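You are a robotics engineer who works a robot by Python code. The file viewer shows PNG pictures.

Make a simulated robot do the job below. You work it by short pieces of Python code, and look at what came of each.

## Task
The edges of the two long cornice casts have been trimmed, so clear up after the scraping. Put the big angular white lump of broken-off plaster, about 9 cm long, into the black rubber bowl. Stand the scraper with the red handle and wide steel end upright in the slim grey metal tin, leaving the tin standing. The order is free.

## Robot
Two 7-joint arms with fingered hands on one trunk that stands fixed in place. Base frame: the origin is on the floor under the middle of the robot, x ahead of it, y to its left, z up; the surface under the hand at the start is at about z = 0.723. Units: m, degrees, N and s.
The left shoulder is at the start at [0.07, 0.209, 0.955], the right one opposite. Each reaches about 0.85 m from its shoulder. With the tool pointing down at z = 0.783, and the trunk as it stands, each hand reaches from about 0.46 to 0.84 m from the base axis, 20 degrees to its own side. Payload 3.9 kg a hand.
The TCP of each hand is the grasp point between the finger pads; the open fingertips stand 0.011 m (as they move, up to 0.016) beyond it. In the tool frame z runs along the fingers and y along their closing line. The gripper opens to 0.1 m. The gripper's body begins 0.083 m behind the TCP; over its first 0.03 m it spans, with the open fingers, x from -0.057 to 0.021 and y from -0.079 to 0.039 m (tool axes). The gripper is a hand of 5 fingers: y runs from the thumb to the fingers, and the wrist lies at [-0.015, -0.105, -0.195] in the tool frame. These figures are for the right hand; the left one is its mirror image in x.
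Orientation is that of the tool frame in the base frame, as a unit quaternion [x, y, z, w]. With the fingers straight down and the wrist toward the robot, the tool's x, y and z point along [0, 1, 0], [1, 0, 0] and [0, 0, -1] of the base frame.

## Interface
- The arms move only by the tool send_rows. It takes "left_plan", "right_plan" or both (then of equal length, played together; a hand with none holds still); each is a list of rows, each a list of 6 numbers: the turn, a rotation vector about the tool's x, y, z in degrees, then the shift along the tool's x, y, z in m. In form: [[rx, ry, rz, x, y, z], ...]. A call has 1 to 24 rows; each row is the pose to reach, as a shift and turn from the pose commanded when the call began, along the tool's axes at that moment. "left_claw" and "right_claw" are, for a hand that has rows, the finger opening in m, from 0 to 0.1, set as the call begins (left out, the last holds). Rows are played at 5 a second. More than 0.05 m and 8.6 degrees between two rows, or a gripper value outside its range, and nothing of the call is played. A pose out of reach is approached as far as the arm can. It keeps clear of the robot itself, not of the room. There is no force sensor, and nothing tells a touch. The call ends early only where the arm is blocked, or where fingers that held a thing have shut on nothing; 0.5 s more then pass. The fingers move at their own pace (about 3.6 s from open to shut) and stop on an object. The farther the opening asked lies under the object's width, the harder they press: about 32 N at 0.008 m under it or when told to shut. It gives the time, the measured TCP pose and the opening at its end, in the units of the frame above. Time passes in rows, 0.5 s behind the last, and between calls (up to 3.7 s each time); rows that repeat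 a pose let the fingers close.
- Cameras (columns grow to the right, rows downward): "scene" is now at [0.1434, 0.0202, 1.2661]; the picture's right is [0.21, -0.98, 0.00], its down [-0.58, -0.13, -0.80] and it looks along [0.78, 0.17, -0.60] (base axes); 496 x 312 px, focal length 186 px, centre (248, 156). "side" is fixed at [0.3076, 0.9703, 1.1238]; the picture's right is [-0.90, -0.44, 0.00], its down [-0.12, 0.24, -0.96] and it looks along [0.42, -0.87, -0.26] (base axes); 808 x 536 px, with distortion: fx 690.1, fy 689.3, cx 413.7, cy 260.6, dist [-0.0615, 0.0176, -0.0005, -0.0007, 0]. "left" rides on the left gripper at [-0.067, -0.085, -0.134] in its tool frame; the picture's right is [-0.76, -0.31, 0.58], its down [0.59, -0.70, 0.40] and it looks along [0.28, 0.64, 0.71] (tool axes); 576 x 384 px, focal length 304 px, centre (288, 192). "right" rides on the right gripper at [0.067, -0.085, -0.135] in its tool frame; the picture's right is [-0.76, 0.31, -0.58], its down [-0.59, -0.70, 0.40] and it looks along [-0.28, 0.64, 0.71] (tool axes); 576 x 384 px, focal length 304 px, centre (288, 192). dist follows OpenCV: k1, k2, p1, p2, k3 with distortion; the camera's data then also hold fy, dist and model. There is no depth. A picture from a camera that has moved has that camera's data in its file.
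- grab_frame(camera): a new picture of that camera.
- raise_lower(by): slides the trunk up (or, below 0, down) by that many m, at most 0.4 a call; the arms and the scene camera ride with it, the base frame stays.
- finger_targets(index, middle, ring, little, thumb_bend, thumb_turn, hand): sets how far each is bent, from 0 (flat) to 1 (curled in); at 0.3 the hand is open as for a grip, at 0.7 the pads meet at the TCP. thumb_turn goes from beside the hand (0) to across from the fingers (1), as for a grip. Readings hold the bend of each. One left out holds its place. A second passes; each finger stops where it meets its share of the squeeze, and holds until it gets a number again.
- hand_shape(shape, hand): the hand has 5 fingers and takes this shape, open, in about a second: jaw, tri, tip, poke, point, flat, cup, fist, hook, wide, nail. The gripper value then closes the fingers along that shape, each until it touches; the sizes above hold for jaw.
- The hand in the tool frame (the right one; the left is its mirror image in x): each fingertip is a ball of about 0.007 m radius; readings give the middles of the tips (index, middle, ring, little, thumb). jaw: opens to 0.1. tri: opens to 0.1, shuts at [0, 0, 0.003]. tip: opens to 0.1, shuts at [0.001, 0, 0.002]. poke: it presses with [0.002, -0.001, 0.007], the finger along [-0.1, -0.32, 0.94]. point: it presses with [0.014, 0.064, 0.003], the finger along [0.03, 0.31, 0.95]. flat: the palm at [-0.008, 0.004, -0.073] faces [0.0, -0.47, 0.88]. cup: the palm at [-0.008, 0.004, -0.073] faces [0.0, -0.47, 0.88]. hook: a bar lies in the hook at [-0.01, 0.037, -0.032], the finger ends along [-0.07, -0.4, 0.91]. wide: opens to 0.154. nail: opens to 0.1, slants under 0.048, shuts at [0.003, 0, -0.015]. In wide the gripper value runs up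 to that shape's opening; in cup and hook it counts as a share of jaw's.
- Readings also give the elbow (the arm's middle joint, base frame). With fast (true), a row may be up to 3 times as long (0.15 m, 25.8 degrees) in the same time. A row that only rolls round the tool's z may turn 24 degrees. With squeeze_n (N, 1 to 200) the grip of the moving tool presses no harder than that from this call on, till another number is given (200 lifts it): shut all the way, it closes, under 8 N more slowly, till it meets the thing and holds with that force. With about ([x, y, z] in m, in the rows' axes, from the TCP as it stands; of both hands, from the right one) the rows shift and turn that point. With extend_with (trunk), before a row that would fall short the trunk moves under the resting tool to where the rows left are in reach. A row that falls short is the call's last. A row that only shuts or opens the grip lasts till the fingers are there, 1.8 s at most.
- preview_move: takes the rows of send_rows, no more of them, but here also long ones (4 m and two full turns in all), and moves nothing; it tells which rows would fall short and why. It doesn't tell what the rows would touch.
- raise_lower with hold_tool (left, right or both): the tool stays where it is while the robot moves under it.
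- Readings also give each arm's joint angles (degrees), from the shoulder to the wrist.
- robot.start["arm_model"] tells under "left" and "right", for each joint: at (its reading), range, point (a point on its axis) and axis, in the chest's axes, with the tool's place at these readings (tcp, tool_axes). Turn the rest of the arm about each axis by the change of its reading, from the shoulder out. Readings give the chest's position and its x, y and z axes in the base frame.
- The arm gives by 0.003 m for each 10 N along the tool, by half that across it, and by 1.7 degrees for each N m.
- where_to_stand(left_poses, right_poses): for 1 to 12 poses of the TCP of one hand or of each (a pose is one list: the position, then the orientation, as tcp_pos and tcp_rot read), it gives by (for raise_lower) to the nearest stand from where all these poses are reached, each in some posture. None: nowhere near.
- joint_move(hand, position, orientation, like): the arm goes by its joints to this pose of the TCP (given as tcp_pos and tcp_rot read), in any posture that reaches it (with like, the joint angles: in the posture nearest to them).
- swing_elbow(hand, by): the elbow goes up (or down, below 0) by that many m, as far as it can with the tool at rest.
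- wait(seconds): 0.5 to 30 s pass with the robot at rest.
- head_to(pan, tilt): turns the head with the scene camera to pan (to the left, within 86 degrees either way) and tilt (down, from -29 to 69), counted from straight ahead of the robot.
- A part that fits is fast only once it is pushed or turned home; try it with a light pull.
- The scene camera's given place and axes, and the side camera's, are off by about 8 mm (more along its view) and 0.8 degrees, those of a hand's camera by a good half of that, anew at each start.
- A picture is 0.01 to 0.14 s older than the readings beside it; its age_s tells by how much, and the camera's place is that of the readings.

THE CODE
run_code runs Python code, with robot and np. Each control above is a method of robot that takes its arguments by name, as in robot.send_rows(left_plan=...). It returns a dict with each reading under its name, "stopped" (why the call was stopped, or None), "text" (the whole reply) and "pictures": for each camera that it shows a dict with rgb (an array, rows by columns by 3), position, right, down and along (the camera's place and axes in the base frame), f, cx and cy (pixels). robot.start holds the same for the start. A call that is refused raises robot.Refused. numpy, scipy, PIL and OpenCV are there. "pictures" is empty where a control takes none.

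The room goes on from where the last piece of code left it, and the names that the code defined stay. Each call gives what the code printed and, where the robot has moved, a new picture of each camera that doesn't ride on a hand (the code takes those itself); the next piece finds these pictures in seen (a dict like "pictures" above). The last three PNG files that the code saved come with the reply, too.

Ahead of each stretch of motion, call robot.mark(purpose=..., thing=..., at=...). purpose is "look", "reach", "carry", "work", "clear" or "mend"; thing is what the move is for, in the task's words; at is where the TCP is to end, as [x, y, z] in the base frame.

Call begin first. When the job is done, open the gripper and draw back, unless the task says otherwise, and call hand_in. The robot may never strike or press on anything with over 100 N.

Request:
begin()

```text
The code runs in /workdir/runs/start0.
t: 0.0
left_tcp_pos: [0.4587, 0.3847, 1.0151]
left_tcp_rot: [0.575, 0.818, 0.0, -0.001]
left_gripper_width: 0.0996
left_shape: jaw
left_bend: [0.3, 0.3, 0.3, 0.3, 0.3, 0.98]
left_fingertips: [[-0.0055, 0.0543, 0.0], [0.0106, 0.0569, 0.0035], [0.0278, 0.0581, -0.0006], [0.0426, 0.0533, -0.0216], [0.0004, -0.0587, 0.0038]]
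left_joint angles: [166.2, 80.3, 52.8, 109.3, -53.4, -118.6, 82.3]
left_elbow: [0.1036, 0.4895, 1.0197]
right_tcp_pos: [0.5582, 0.0014, 1.0367]
right_tcp_rot: [0.575, 0.818, 0.001, 0.0]
right_gripper_width: 0.1
right_shape: jaw
right_bend: [0.3, 0.3, 0.3, 0.3, 0.3, 0.98]
right_fingertips: [[0.0055, 0.0552, -0.0002], [-0.0106, 0.0574, 0.0045], [-0.0275, 0.0574, 0.0005], [-0.0431, 0.0533, -0.0216], [-0.0002, -0.0573, 0.0027]]
right_joint angles: [145.5, 22.7, 62.5, 83.7, 97.8, 76.0, -166.7]
right_elbow: [0.2397, -0.2948, 1.1773]
trunk travel left (down, up): [-0.597, 0.243]
chest position: [0.0005, -0.0002, 0.955]
chest axes: [[1.0, 0.0, 0.0], [0.0, 1.0, 0.0], [0.0, 0.0, 1.0]]
head pan, tilt: [12.2, 36.7]
at 0 s; pictures: scene, side
```

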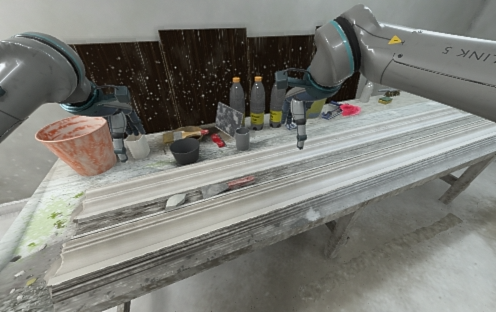

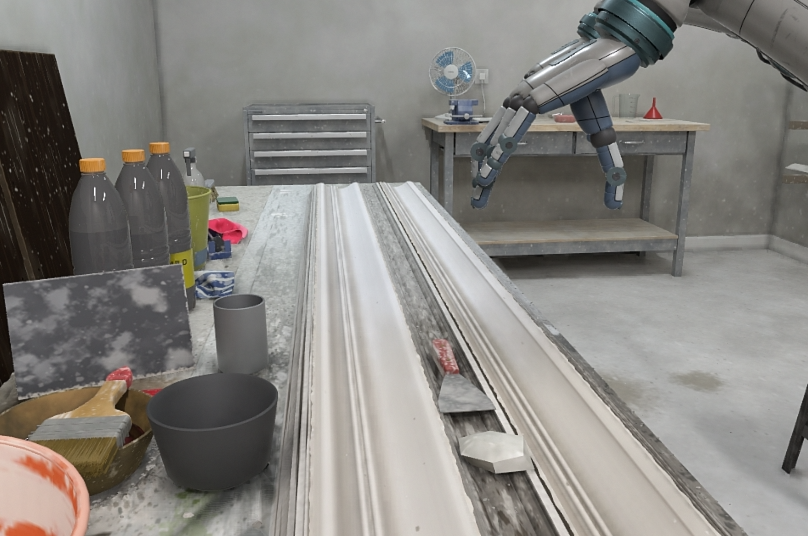

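```python
from PIL import Image
import json
S=robot.start
print({k:v for k,v in S.items() if k not in('pictures','text')})
for c in ['scene','side','left','right']:
    r=robot.grab_frame(camera=c)
    p=r['pictures'][c]
    globals()['P0_'+c]=p
    print(c,{k:v for k,v in p.items() if k!='rgb'})
Image.fromarray(P0_left['rgb']).resize((1152,768),Image.LANCZOS).save('l.png')
Image.fromarray(P0_right['rgb']).resize((1152,768),Image.LANCZOS).save('r.png')
Image.fromarray(P0_scene['rgb']).resize((1488,936),Image.LANCZOS).save('s.png')
```

```text
{'stopped': None, 't': 0.0, 'left_tcp_pos': [0.4587, 0.3847, 1.0151], 'left_tcp_rot': [0.575, 0.818, 0.0, -0.001], 'left_gripper_width': 0.0996, 'left_shape': 'jaw', 'left_bend': [0.3, 0.3, 0.3, 0.3, 0.3, 0.98], 'left_fingertips': [[-0.0055, 0.0543, 0.0], [0.0106, 0.0569, 0.0035], [0.0278, 0.0581, -0.0006], [0.0426, 0.0533, -0.0216], [0.0004, -0.0587, 0.0038]], 'left_joint angles': [166.2, 80.3, 52.8, 109.3, -53.4, -118.6, 82.3], 'left_elbow': [0.1036, 0.4895, 1.0197], 'right_tcp_pos': [0.5582, 0.0014, 1.0367], 'right_tcp_rot': [0.575, 0.818, 0.001, 0.0], 'right_gripper_width': 0.1, 'right_shape': 'jaw', 'right_bend': [0.3, 0.3, 0.3, 0.3, 0.3, 0.98], 'right_fingertips': [[0.0055, 0.0552, -0.0002], [-0.0106, 0.0574, 0.0045], [-0.0275, 0.0574, 0.0005], [-0.0431, 0.0533, -0.0216], [-0.0002, -0.0573, 0.0027]], 'right_joint angles': [145.5, 22.7, 62.5, 83.7, 97.8, 76.0, -166.7], 'right_elbow': [0.2397, -0.2948, 1.1773], 'trunk travel left (down, up)': [-0.597, 0.243], 'chest position': [0.0005, -0.0002, 0.955], 'chest axes': [[1.0, 0.0, 0.0], [0.0, 1.0, 0.0], [0.0, 0.0, 1.0]], 'head pan, tilt': [12.2, 36.7], 'arm_model': {'left': {'at': [166.18, 80.34, 52.83, 109.26, -53.42, -118.63, 82.35], 'range': [[-66.0, 170.0], [-23.0, 147.0], [-147.0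, 147.0], [2.0, 144.0], [-164.0, 164.0], [-164.0, 164.0], [-172.0, 172.0]], 'point': [[0.07, 0.1395, 0.0], [0.07, 0.2087, 0.0], [0.0735, 0.2939, 0.0141], [0.1045, 0.4888, 0.0653], [0.1906, 0.4665, 0.1331], [0.355, 0.3631, 0.2545], [0.3862, 0.3743, 0.2106]], 'axis': [[0.0, -1.0, 0.0], [-0.971, 0.0, 0.2389], [-0.0401, -0.9858, -0.163], [0.6315, 0.1014, -0.7687], [-0.7178, 0.4514, -0.5301], [-0.8888, -0.443, -0.1173], [-0.5662, -0.2044, 0.7985]], 'slides': [False, False, False, False, False, False, False], 'tcp': [0.4591, 0.3847, 0.0596], 'tool_axes': [[-0.3392, 0.9407, 0.0003], [0.9407, 0.3392, 0.0002], [0.0001, 0.0003, -1.0]]}, 'right': {'at': [145.47, 22.66, 62.48, 83.69, 97.8, 75.96, -166.73], 'range': [[-66.0, 170.0], [-23.0, 147.0], [-147.0, 147.0], [2.0, 144.0], [-164.0, 164.0], [-164.0, 164.0], [-172.0, 172.0]], 'point': [[0.07, -0.1395, 0.0], [0.07, -0.2087, 0.0], [0.1152, -0.242, 0.0657], [0.2377, -0.2955, 0.2196], [0.319, -0.2264, 0.2531], [0.463, -0.0497, 0.2767], [0.4942, -0.0385, 0.2328]], 'axis': [[0.0, -1.0, 0.0], [0.8239, 0.0, -0.5668], [0.523, -0.3852, 0.7603], [-0.6297, 0.4264, 0.6493], [0.6284, 0.7711, 0.103], [-0.1515, 0.8415, -0.5187], [0.5671, 0.2048, -0.7978]], 'slides': [False, False, False, False, False, False, False], 'tcp': [0.5571, 0.0002, 0.0819], 'tool_axes': [[-0.3393, 0.9407, 0.0002], [0.9407, 0.3393, 0.0014], [0.0012, 0.0007, -1.0]]}}}
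scene {'position': array([0.1434, 0.0202, 1.2661]), 'right': array([ 0.212 , -0.9773,  0.    ]), 'down': array([-0.5845, -0.1268, -0.8014]), 'along': array([ 0.7832,  0.1699, -0.5981]), 'f': 185.8, 'cx': 248.0, 'cy': 156.0, 'age_s': 0.02}
side {'position': array([0.3076, 0.9703, 1.1238]), 'right': array([-0.8982, -0.4396,  0.    ]), 'down': array([-0.1154,  0.2357, -0.9649]), 'along': array([ 0.4242, -0.8667, -0.2625]), 'f': 690.1, 'cx': 413.7, 'cy': 260.6, 'fy': 689.3, 'dist': array([-0.0615,  0.0176, -0.0005, -0.0007,  0.    ]), 'model': 'radial', 'age_s': 0.08}
left {'position': array([0.4026, 0.2919, 1.1489]), 'right': array([-0.0327, -0.8155, -0.5778]), 'down': array([-0.861 ,  0.3165, -0.398 ]), 'along': array([ 0.5075,  0.4845, -0.7126]), 'f': 304.1, 'cx': 288.0, 'cy': 192.0, 'age_s': 0.024}
right {'position': array([0.454 , 0.0335, 1.1711]), 'right': array([ 0.5447, -0.608 ,  0.5775]), 'down': array([-0.4606, -0.7924, -0.3998]), 'along': array([ 0.7008, -0.0482, -0.7117]), 'f': 304.1, 'cx': 288.0, 'cy': 192.0, 'age_s': 0.017}
at 0 s; pictures: l.png, r.png, s.png
```

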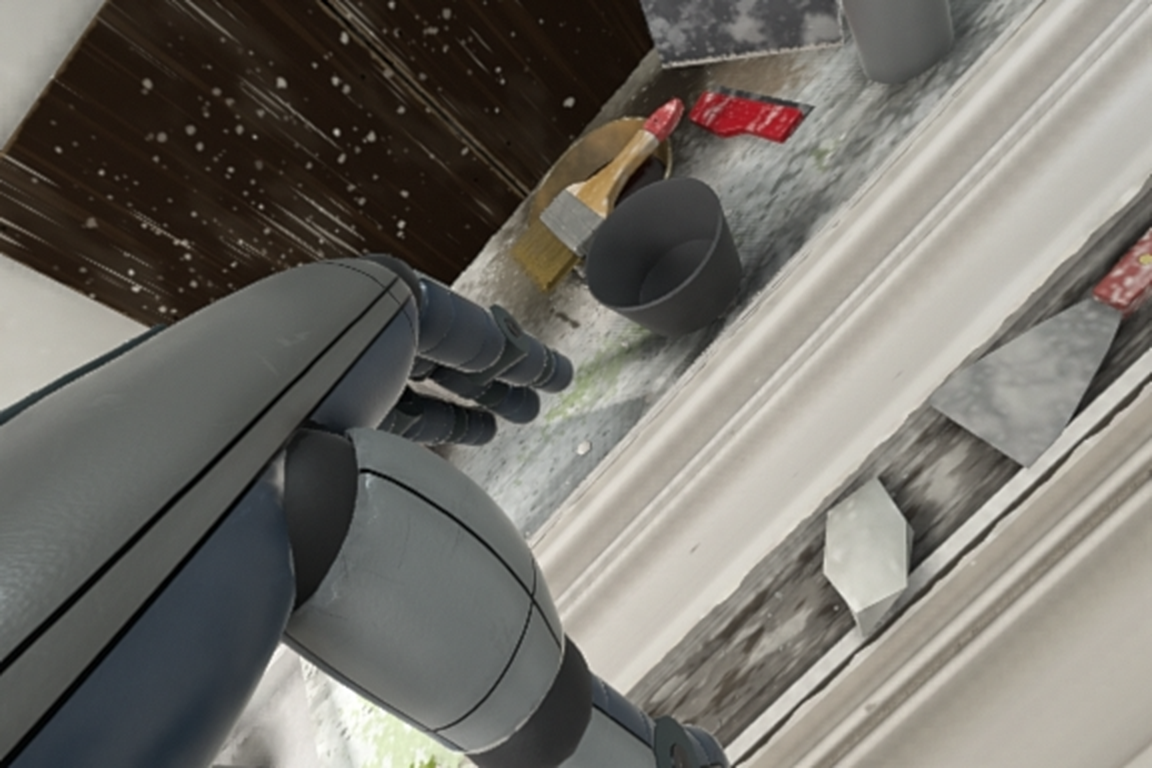

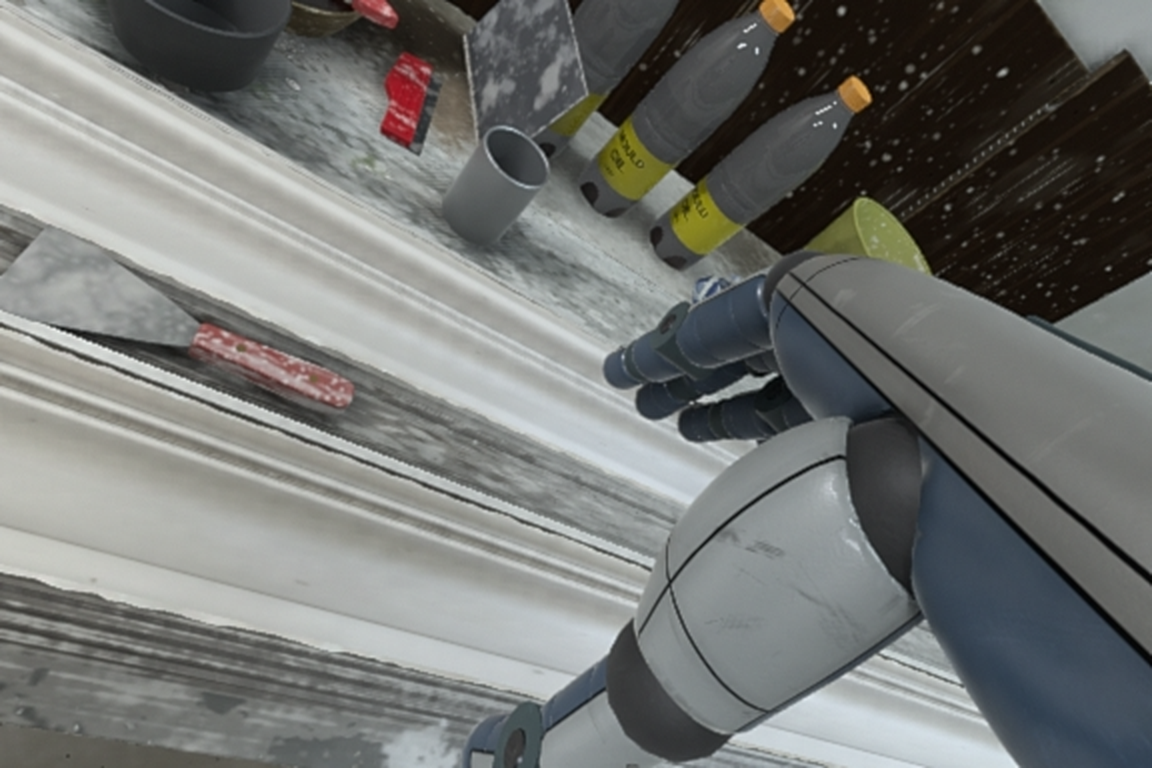

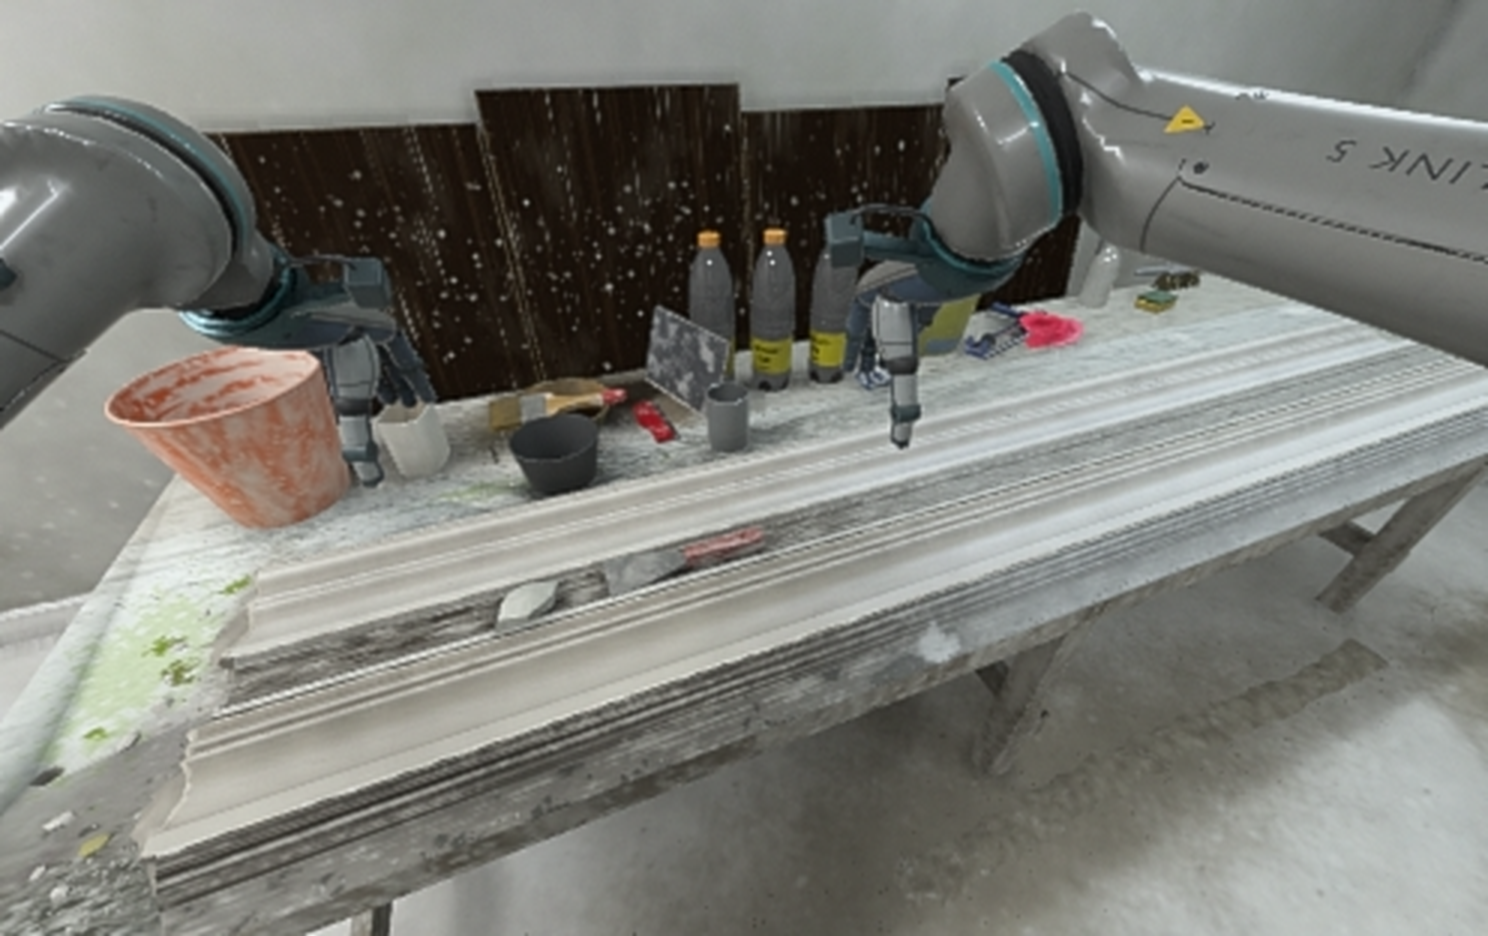

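```python
import cv2
from PIL import ImageDraw
from scipy.spatial.transform import Rotation as Rot
from scipy.optimize import least_squares
np.set_printoptions(precision=4,suppress=True)
def crop(p,box,s,name,pts=None,grid=10):
    x0,y0,x1,y1=box
    im=Image.fromarray(p['rgb']).crop(box).resize(((x1-x0)*s,(y1-y0)*s),Image.BICUBIC)
    d=ImageDraw.Draw(im)
    for x in range((x0//grid+1)*grid,x1,grid):
        d.line([((x-x0)*s,0),((x-x0)*s,8)],fill=(255,255,0)); d.text(((x-x0)*s+2,8),str(x),fill=(255,255,0))
    for y in range((y0//grid+1)*grid,y1,grid):
        d.line([(0,(y-y0)*s),(8,(y-y0)*s)],fill=(255,255,0)); d.text((10,(y-y0)*s-5),str(y),fill=(255,255,0))
    if pts is not None:
        for (u,v) in pts:
            d.ellipse([(u-x0)*s-2,(v-y0)*s-2,(u-x0)*s+2,(v-y0)*s+2],fill=(0,255,0))
    im.save(name); return im
def proj(p,X):
    X=np.atleast_2d(X)-p['position']
    x=X@p['right']/(X@p['along']); y=X@p['down']/(X@p['along'])
    if 'dist' in p:
        k1,k2,p1,p2,k3=p['dist']; r2=x*x+y*y; g=1+k1*r2+k2*r2*r2
        x,y=x*g+2*p1*x*y+p2*(r2+2*x*x), y*g+p1*(r2+2*y*y)+2*p2*x*y
    return np.c_[x*p['f']+p['cx'], y*p.get('fy',p['f'])+p['cy']]
def ray(p,uv):
    x=(uv[0]-p['cx'])/p['f']; y=(uv[1]-p['cy'])/p.get('fy',p['f'])
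    if 'dist' in p:
        K=np.array([[p['f'],0,p['cx']],[0,p['fy'],p['cy']],[0,0,1]])
        x,y=cv2.undistortPoints(np.array([[uv]],float),K,np.array(p['dist']))[0,0]
    d=p['right']*x+p['down']*y+p['along']; return d/np.linalg.norm(d)
def onz(p,uv,z):
    d=ray(p,uv); return p['position']+d*(z-p['position'][2])/d[2]
def tri(obs):
    A=np.zeros((3,3));b=np.zeros(3)
    for p,uv in obs:
        d=ray(p,uv);M=np.eye(3)-np.outer(d,d);A+=M;b+=M@p['position']
    X=np.linalg.solve(A,b)
    return X,[ (proj(p,X)[0]-uv).round(1) for p,uv in obs]
crop(P0_side,(400,320,560,490),7,'a.png')
crop(P0_left,(390,100,576,330),5,'b.png')
crop(P0_right,(0,50,290,230),5,'c.png')
```

```text
at 0 s; pictures: a.png, b.png, c.png
```

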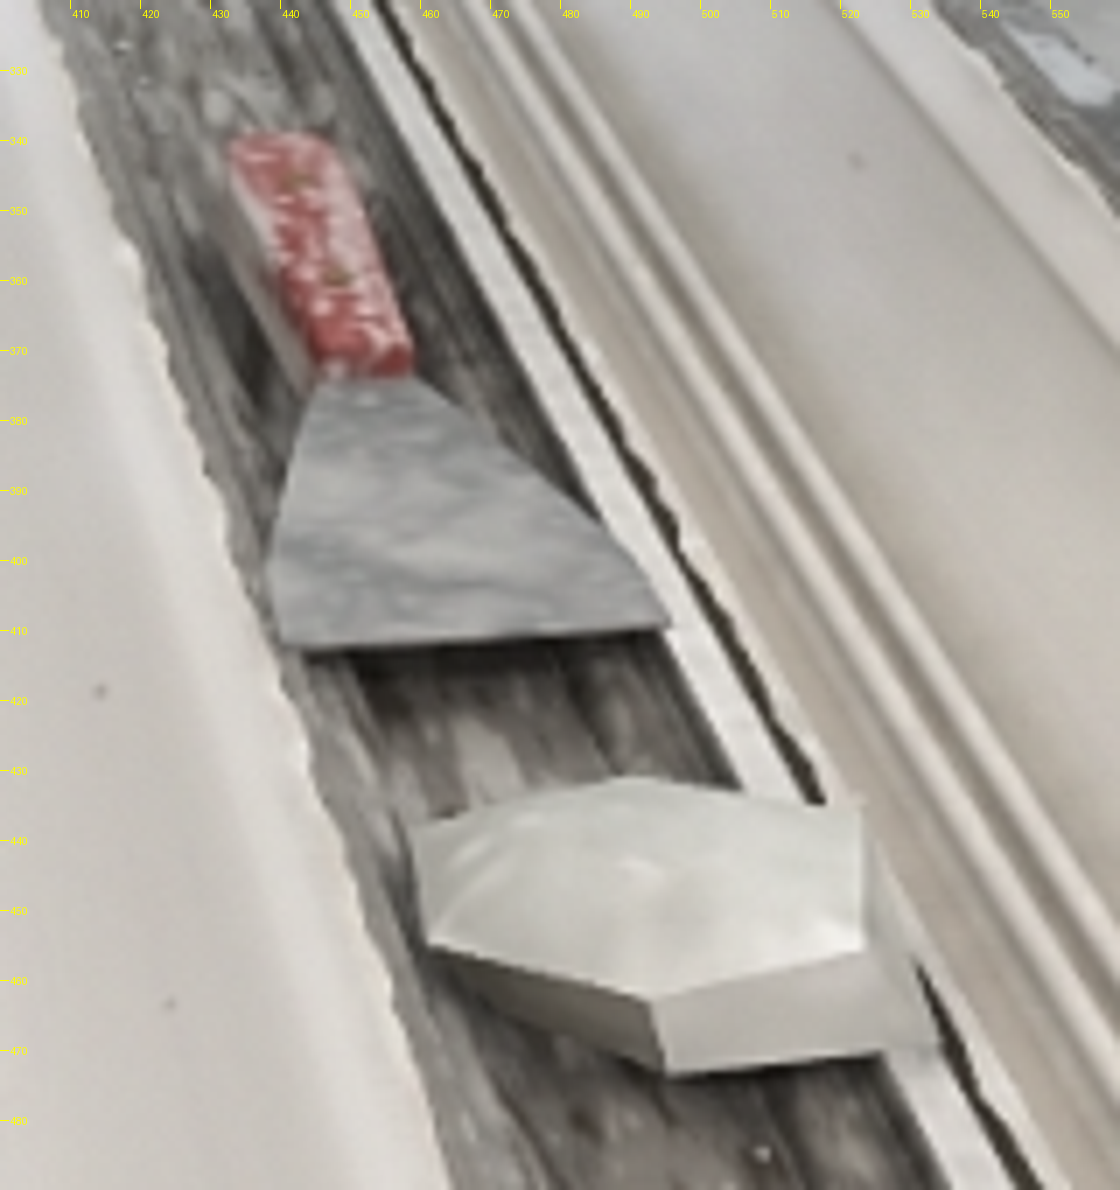

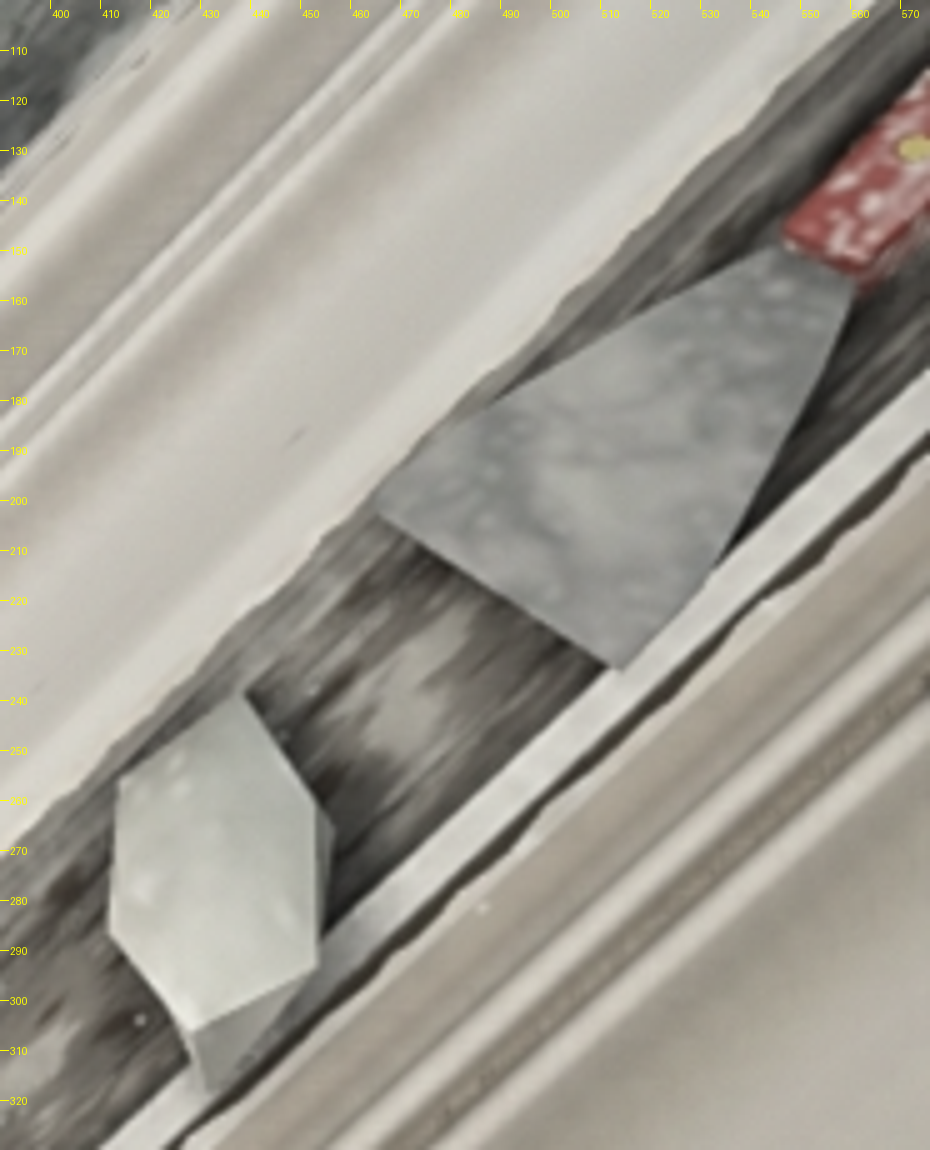

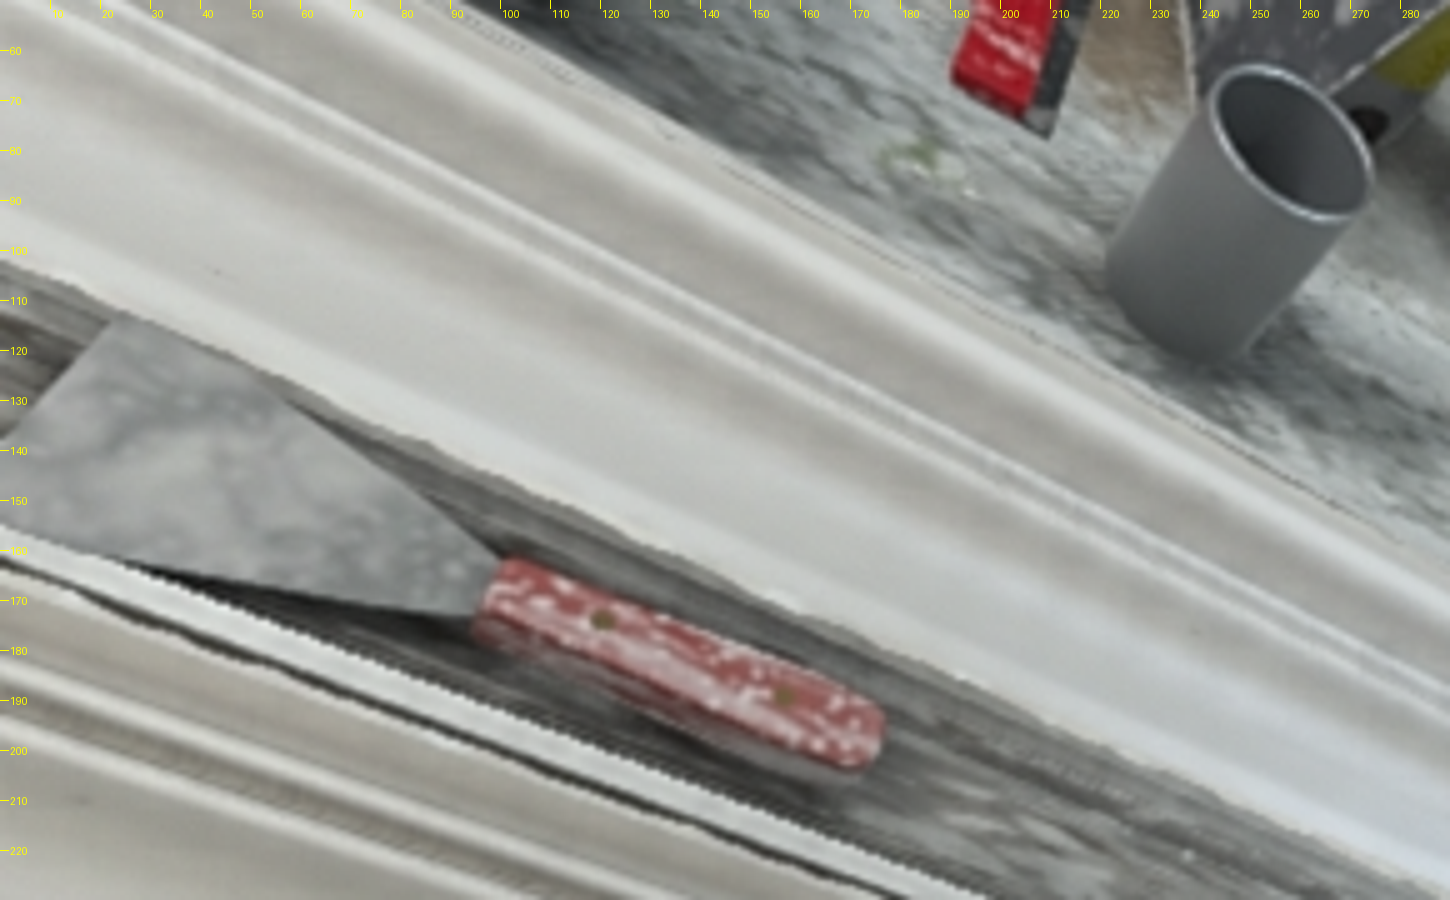

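```python
crop(P0_side,(0,130,320,510),4,'a.png',grid=20)
crop(P0_left,(240,0,500,190),5,'b.png')
crop(P0_scene,(140,65,300,225),8,'c.png')
```

```text
at 0 s; pictures: a.png, b.png, c.png
```

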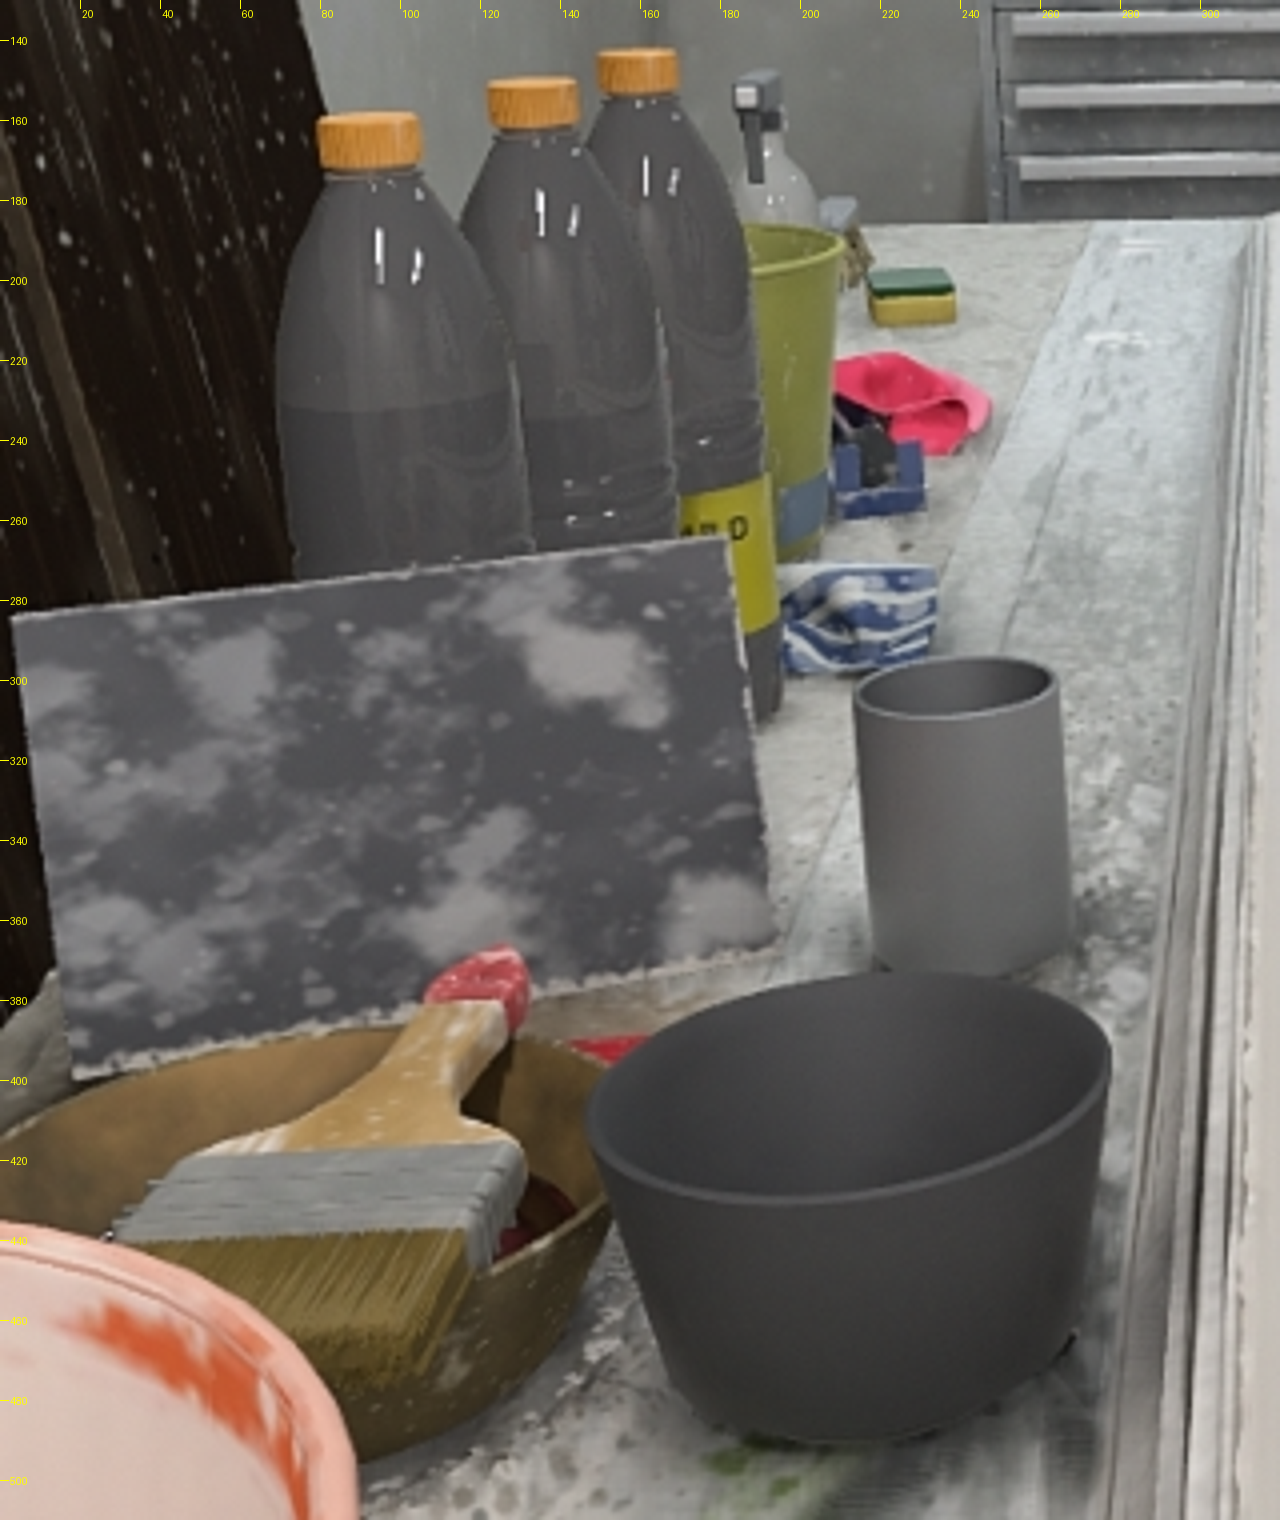

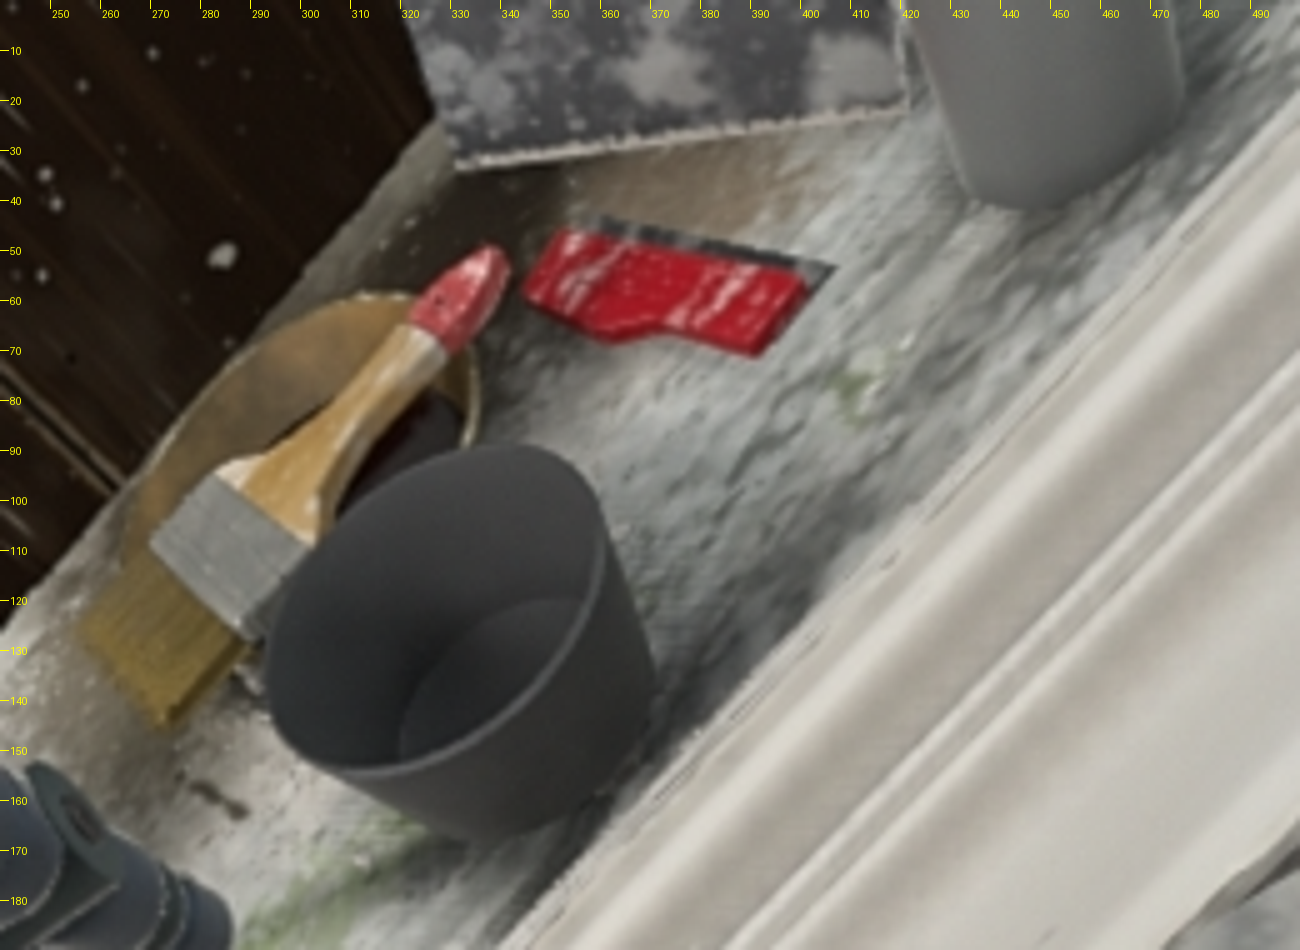

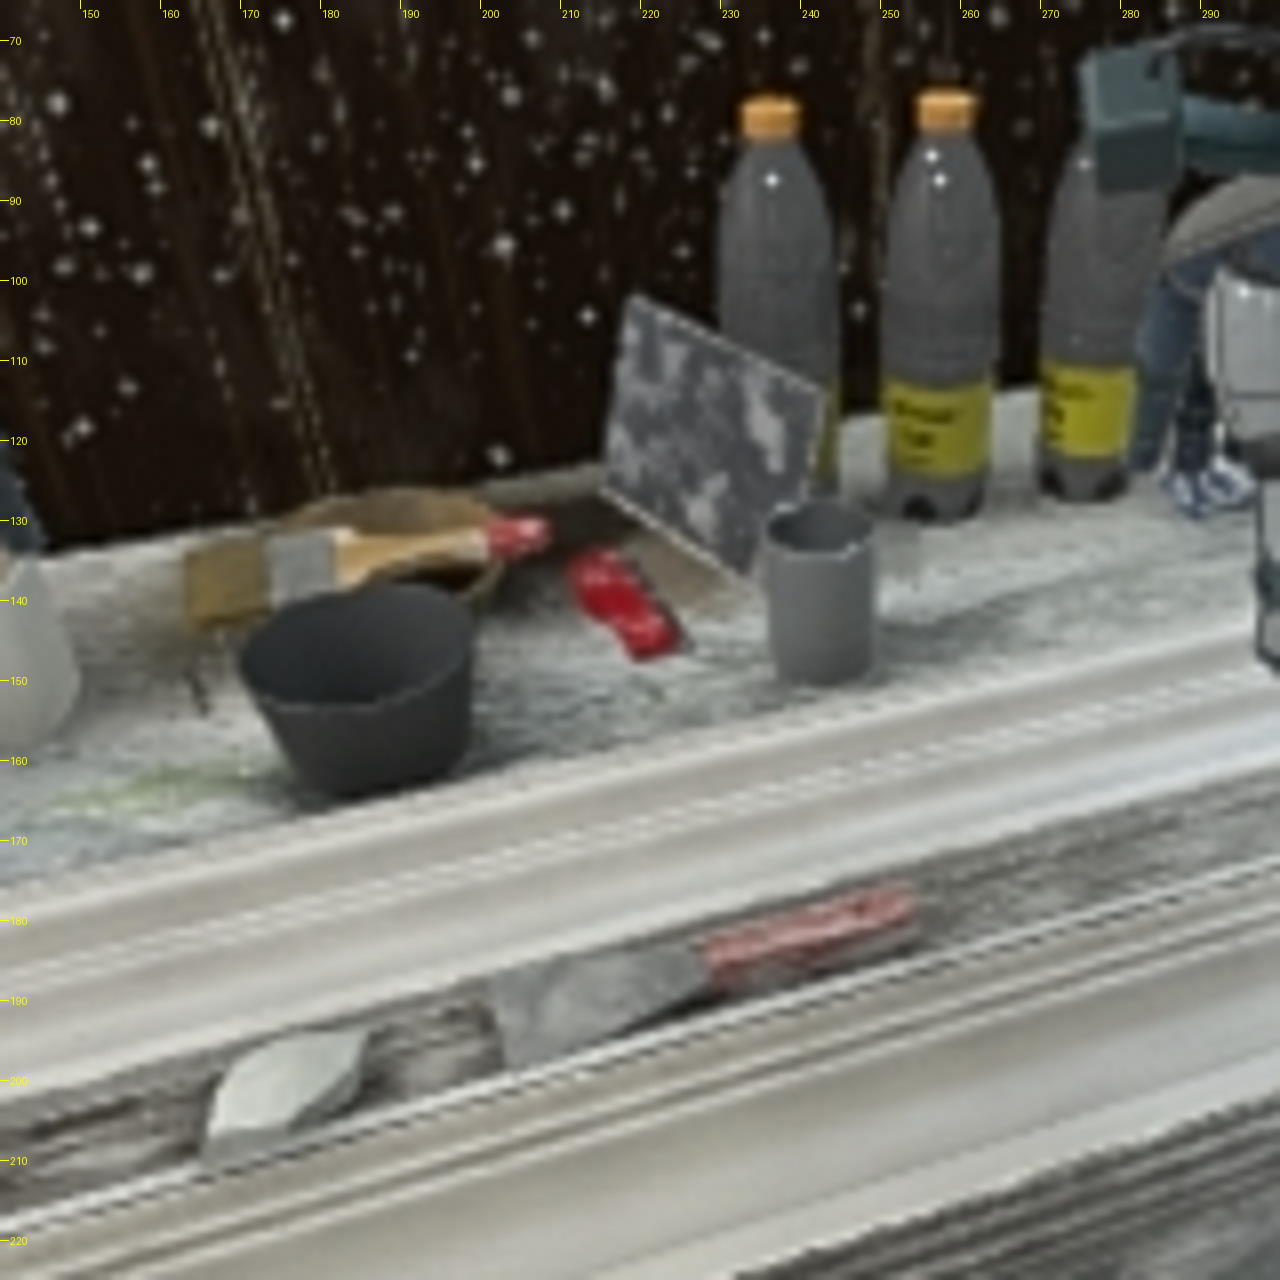

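```python
crop(P0_scene,(20,170,150,312),8,'a.png')
crop(P0_side,(280,165,460,260),8,'b.png')
crop(P0_right,(160,0,460,150),5,'c.png')
```

```text
at 0 s; pictures: a.png, b.png, c.png
```

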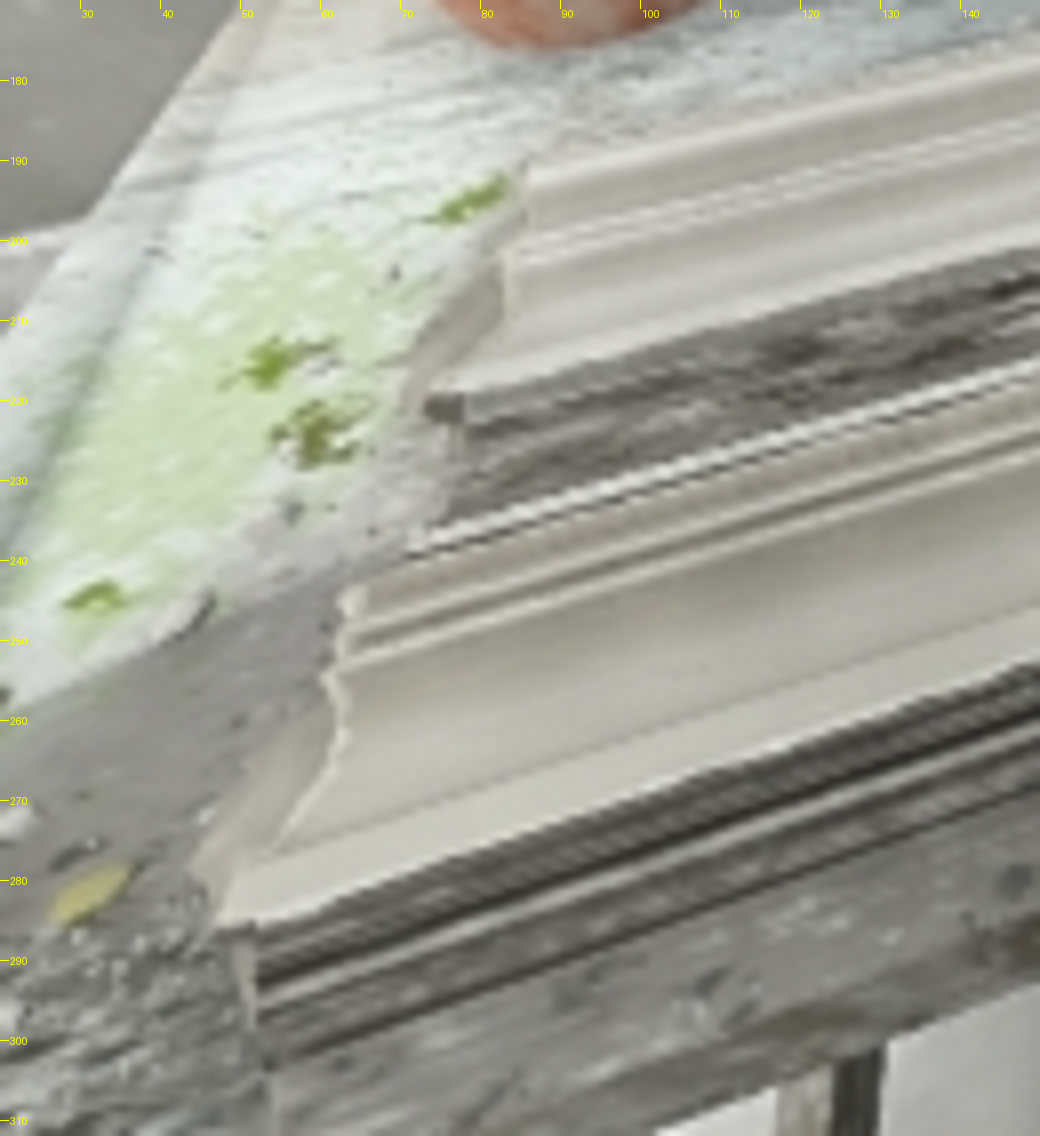

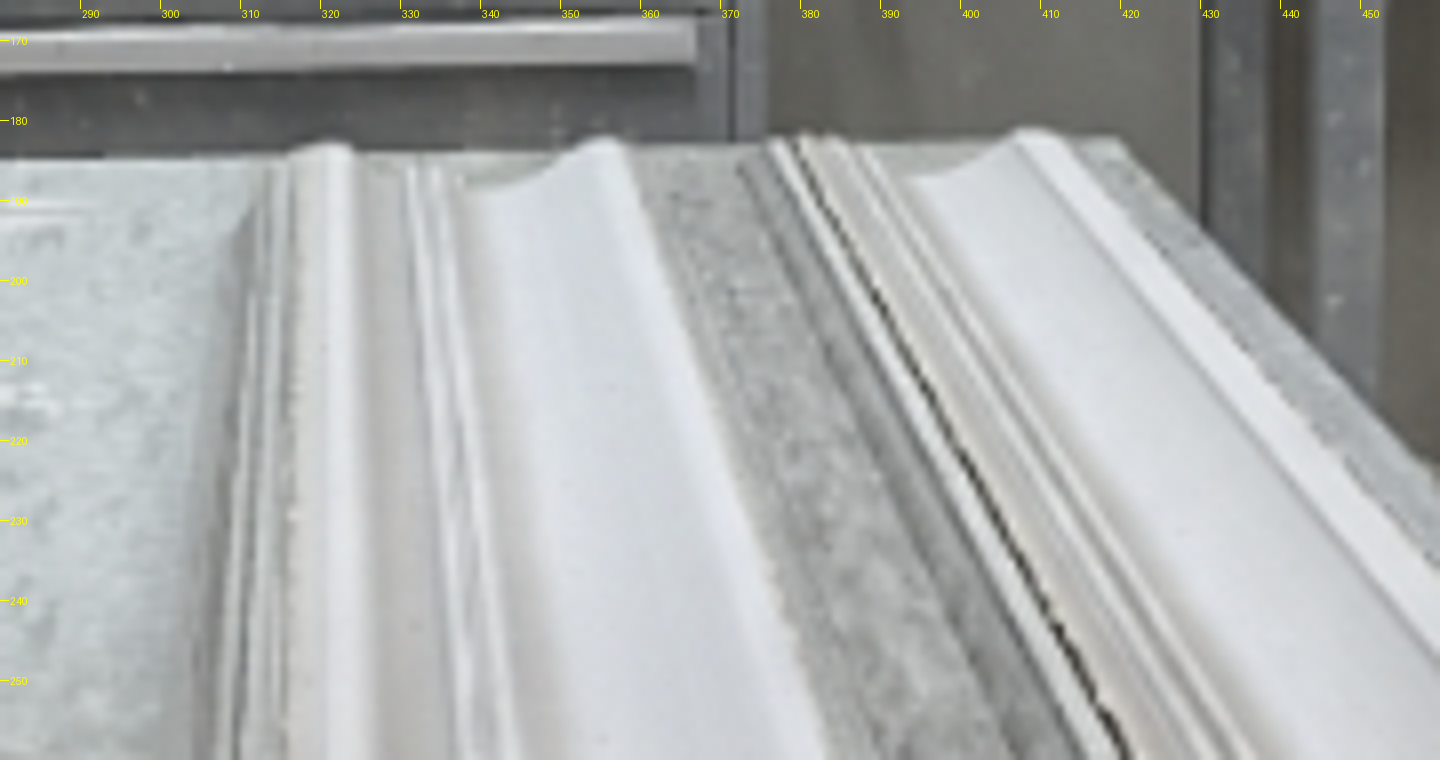

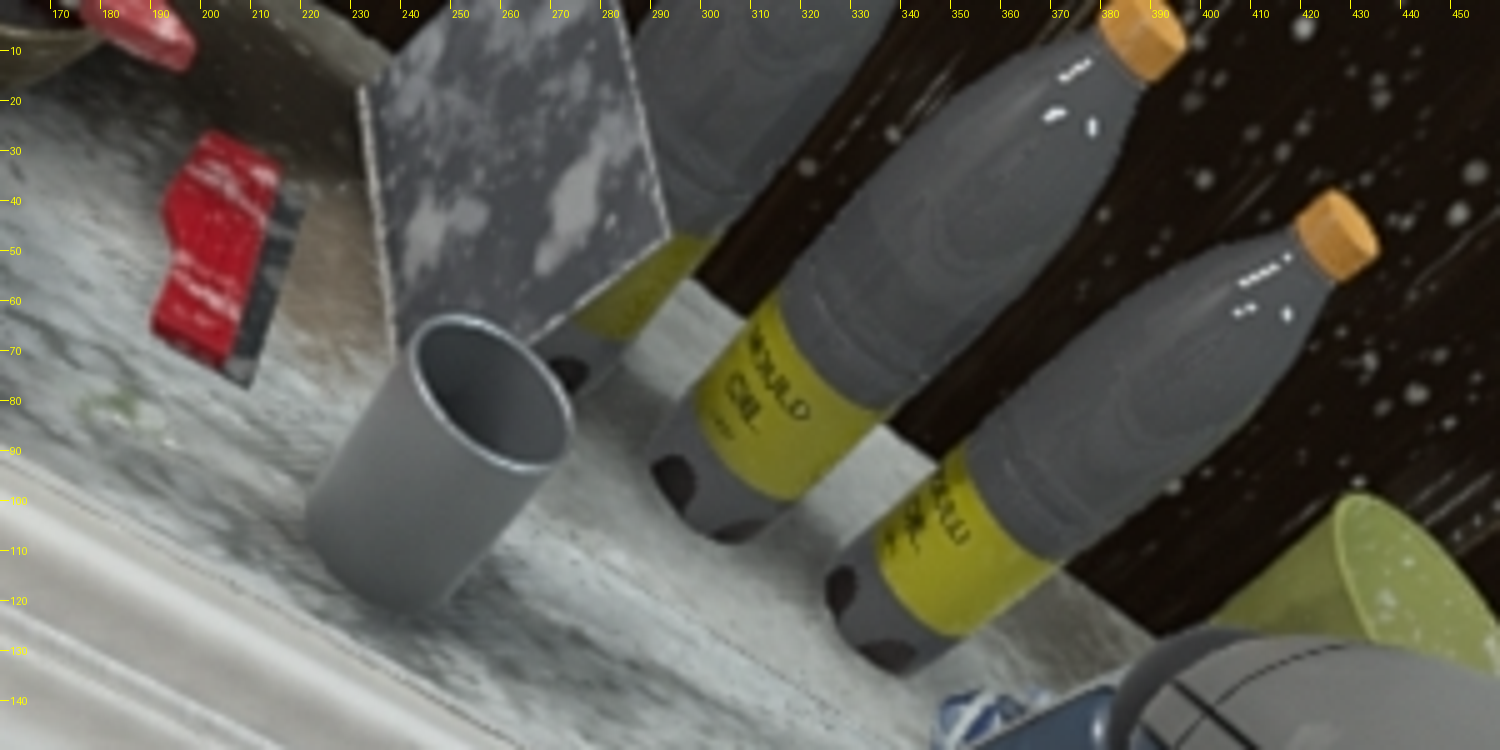

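```python
cams={'side':P0_side,'scene':P0_scene,'left':P0_left,'right':P0_right}
obs={
'riv1':{'side':(448.6,359.4),'left':(572.8,129.6),'right':(120.4,174.0)},
'riv2':{'side':(442.6,345.7),'right':(157,189)},
'bl_far':{'side':(440.4,412.4),'left':(464.4,201.2),'right':(23.6,112.6),'scene':(201.3,187.2)},
'bl_near':{'side':(495.7,409.6),'left':(514.4,234.2),'scene':(203.5,198.5)},
'A':{'side':(458.9,437.9),'left':(438.6,238),'scene':(185.9,194)},
'B':{'side':(461.1,454.7),'left':(414,256.4)},
'C':{'side':(492.6,462.6),'left':(411.8,286.4)},
'D':{'side':(523.3,455.4),'left':(428,306),'scene':(166,206.6)},
'E':{'side':(523.1,434.7),'left':(453.6,293.2)},
'F':{'side':(490,430.9),'left':(453.2,261)},
'G':{'side':(534,469.3),'left':(431.8,319.4)},
'pTR':{'side':(181.8,264.3),'right':(294,47.4),'scene':(242.9,114)},
'pTL':{'side':(3.3,284.3),'scene':(219,101.8)},
'pBL':{'side':(18.8,399.5),'left':(331.4,33.6),'right':(232,18),'scene':(215.3,126.3)},
'pBR':{'side':(194.5,367.5),'left':(421.6,22)},
'redc':{'left':(407.6,53.2),'right':(209.8,77.8)},
'cap2':{'side':(133.3,155.7),'right':(388.6,7),'scene':(258.3,78.6)},
'cap3':{'side':(159.5,147.8),'right':(427.4,47.2)},
'cap1':{'side':(92.3,165.2),'scene':(236.4,79.6)},
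'tin':{'side':(239,301.8),'right':(258.4,78.4),'scene':(242.5,130.8)},
'speck':{'side':(414.4,418.7),'left':(449,187.2)},
}
for k,o in obs.items():
    print(k,*tri([(cams[c],np.array(uv)) for c,uv in o.items()]))
def tips(r,h):
    R=Rot.from_quat(r[h+'_tcp_rot']); return R.apply(np.array(r[h+'_fingertips']))+np.array(r[h+'_tcp_pos'])
print(tips(S,'right'),proj(P0_side,tips(S,'right')))
crop(P0_side,(450,120,650,230),7,'a.png',proj(P0_side,tips(S,'right')))
crop(P0_right,(280,130,420,240),8,'b.png',proj(P0_right,tips(S,'right')))
crop(P0_left,(170,130,310,240),8,'c.png',proj(P0_left,tips(S,'left')))
```

```text
riv1 [0.6357 0.1744 0.7472] [array([6.1, 3.5]), array([-4.6, -5.8]), array([ 0.8, -0.6])]
riv2 [0.6673 0.1327 0.7484] [array([2.9, 1.8]), array([ 2.5, -2.4])]
bl_far [0.5914 0.3016 0.7403] [array([6.8, 2.3]), array([-4.1, -6.7]), array([ 1.6, -1.3]), array([-0.2,  1.1])]
bl_near [0.5367 0.2683 0.744 ] [array([ 5.7, -0.2]), array([-7.2, -8.5]), array([-0.1,  1.6])]
A [0.5514 0.3443 0.7391] [array([6.5, 2.2]), array([-4.2, -6.1]), array([0.1, 0.5])]
B [0.5342 0.3781 0.74  ] [array([7.5, 3.4]), array([-3.1, -6. ])]
C [0.4962 0.3879 0.7468] [array([7.9, 3. ]), array([-3.1, -6.6])]
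D [0.4709 0.3731 0.7562] [array([6.5, 0.6]), array([-3.9, -8.1]), array([-0.4,  1. ])]
E [0.4792 0.3424 0.7595] [array([7.8, 2.5]), array([-3.9, -7.5])]
F [0.5175 0.3343 0.7496] [array([8.3, 3.2]), array([-4.2, -7.6])]
G [0.457  0.375  0.7432] [array([8.1, 2.3]), array([-3.3, -7.3])]
pTR [1.048  0.2399 0.8494] [array([0.4, 1.1]), array([-0.1, -3.1]), array([0.8, 0.4])]
pTL [1.19   0.4288 0.8523] [array([0.1, 0.2]), array([-0. , -0.1])]
pBL [1.1534 0.4537 0.6955] [array([2.8, 3.5]), array([-2.4, -2.8]), array([-0.1, -0.9]), array([0.4, 0.7])]
pBR [1.0142 0.2616 0.6928] [array([3.6, 4.5]), array([-2.2, -3.7])]
redc [0.9422 0.3042 0.6932] [array([-1.1, -1.7]), array([-1.2,  1.4])]
cap2 [1.1884 0.1852 0.9985] [array([0.1, 0.8]), array([-0.2, -2.9]), array([0.8, 0.4])]
cap3 [1.2519 0.068  0.9972] [array([0.2, 0.6]), array([ 0.4, -0.4])]
cap1 [1.1435 0.3004 1.0004] [array([0. , 0.2]), array([-0., -0.])]
tin [0.9563 0.2233 0.7987] [array([1.2, 1.6]), array([ 1.1, -2.9]), array([0.4, 0.5])]
speck [0.6204 0.3132 0.7292] [array([6. , 3.6]), array([-3.1, -5.2])]
[[ 0.6083  0.0253  1.037 ]
 [ 0.6158  0.0109  1.0323]
 [ 0.6215 -0.005   1.0363]
 [ 0.6229 -0.0211  1.0583]
 [ 0.5044 -0.0182  1.0339]] [[516.815  137.4913]
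 [514.7595 139.7873]
 [514.4929 135.9692]
 [517.5159 119.9537]
 [597.089  140.491 ]]
at 0 s; pictures: a.png, b.png, c.png
```

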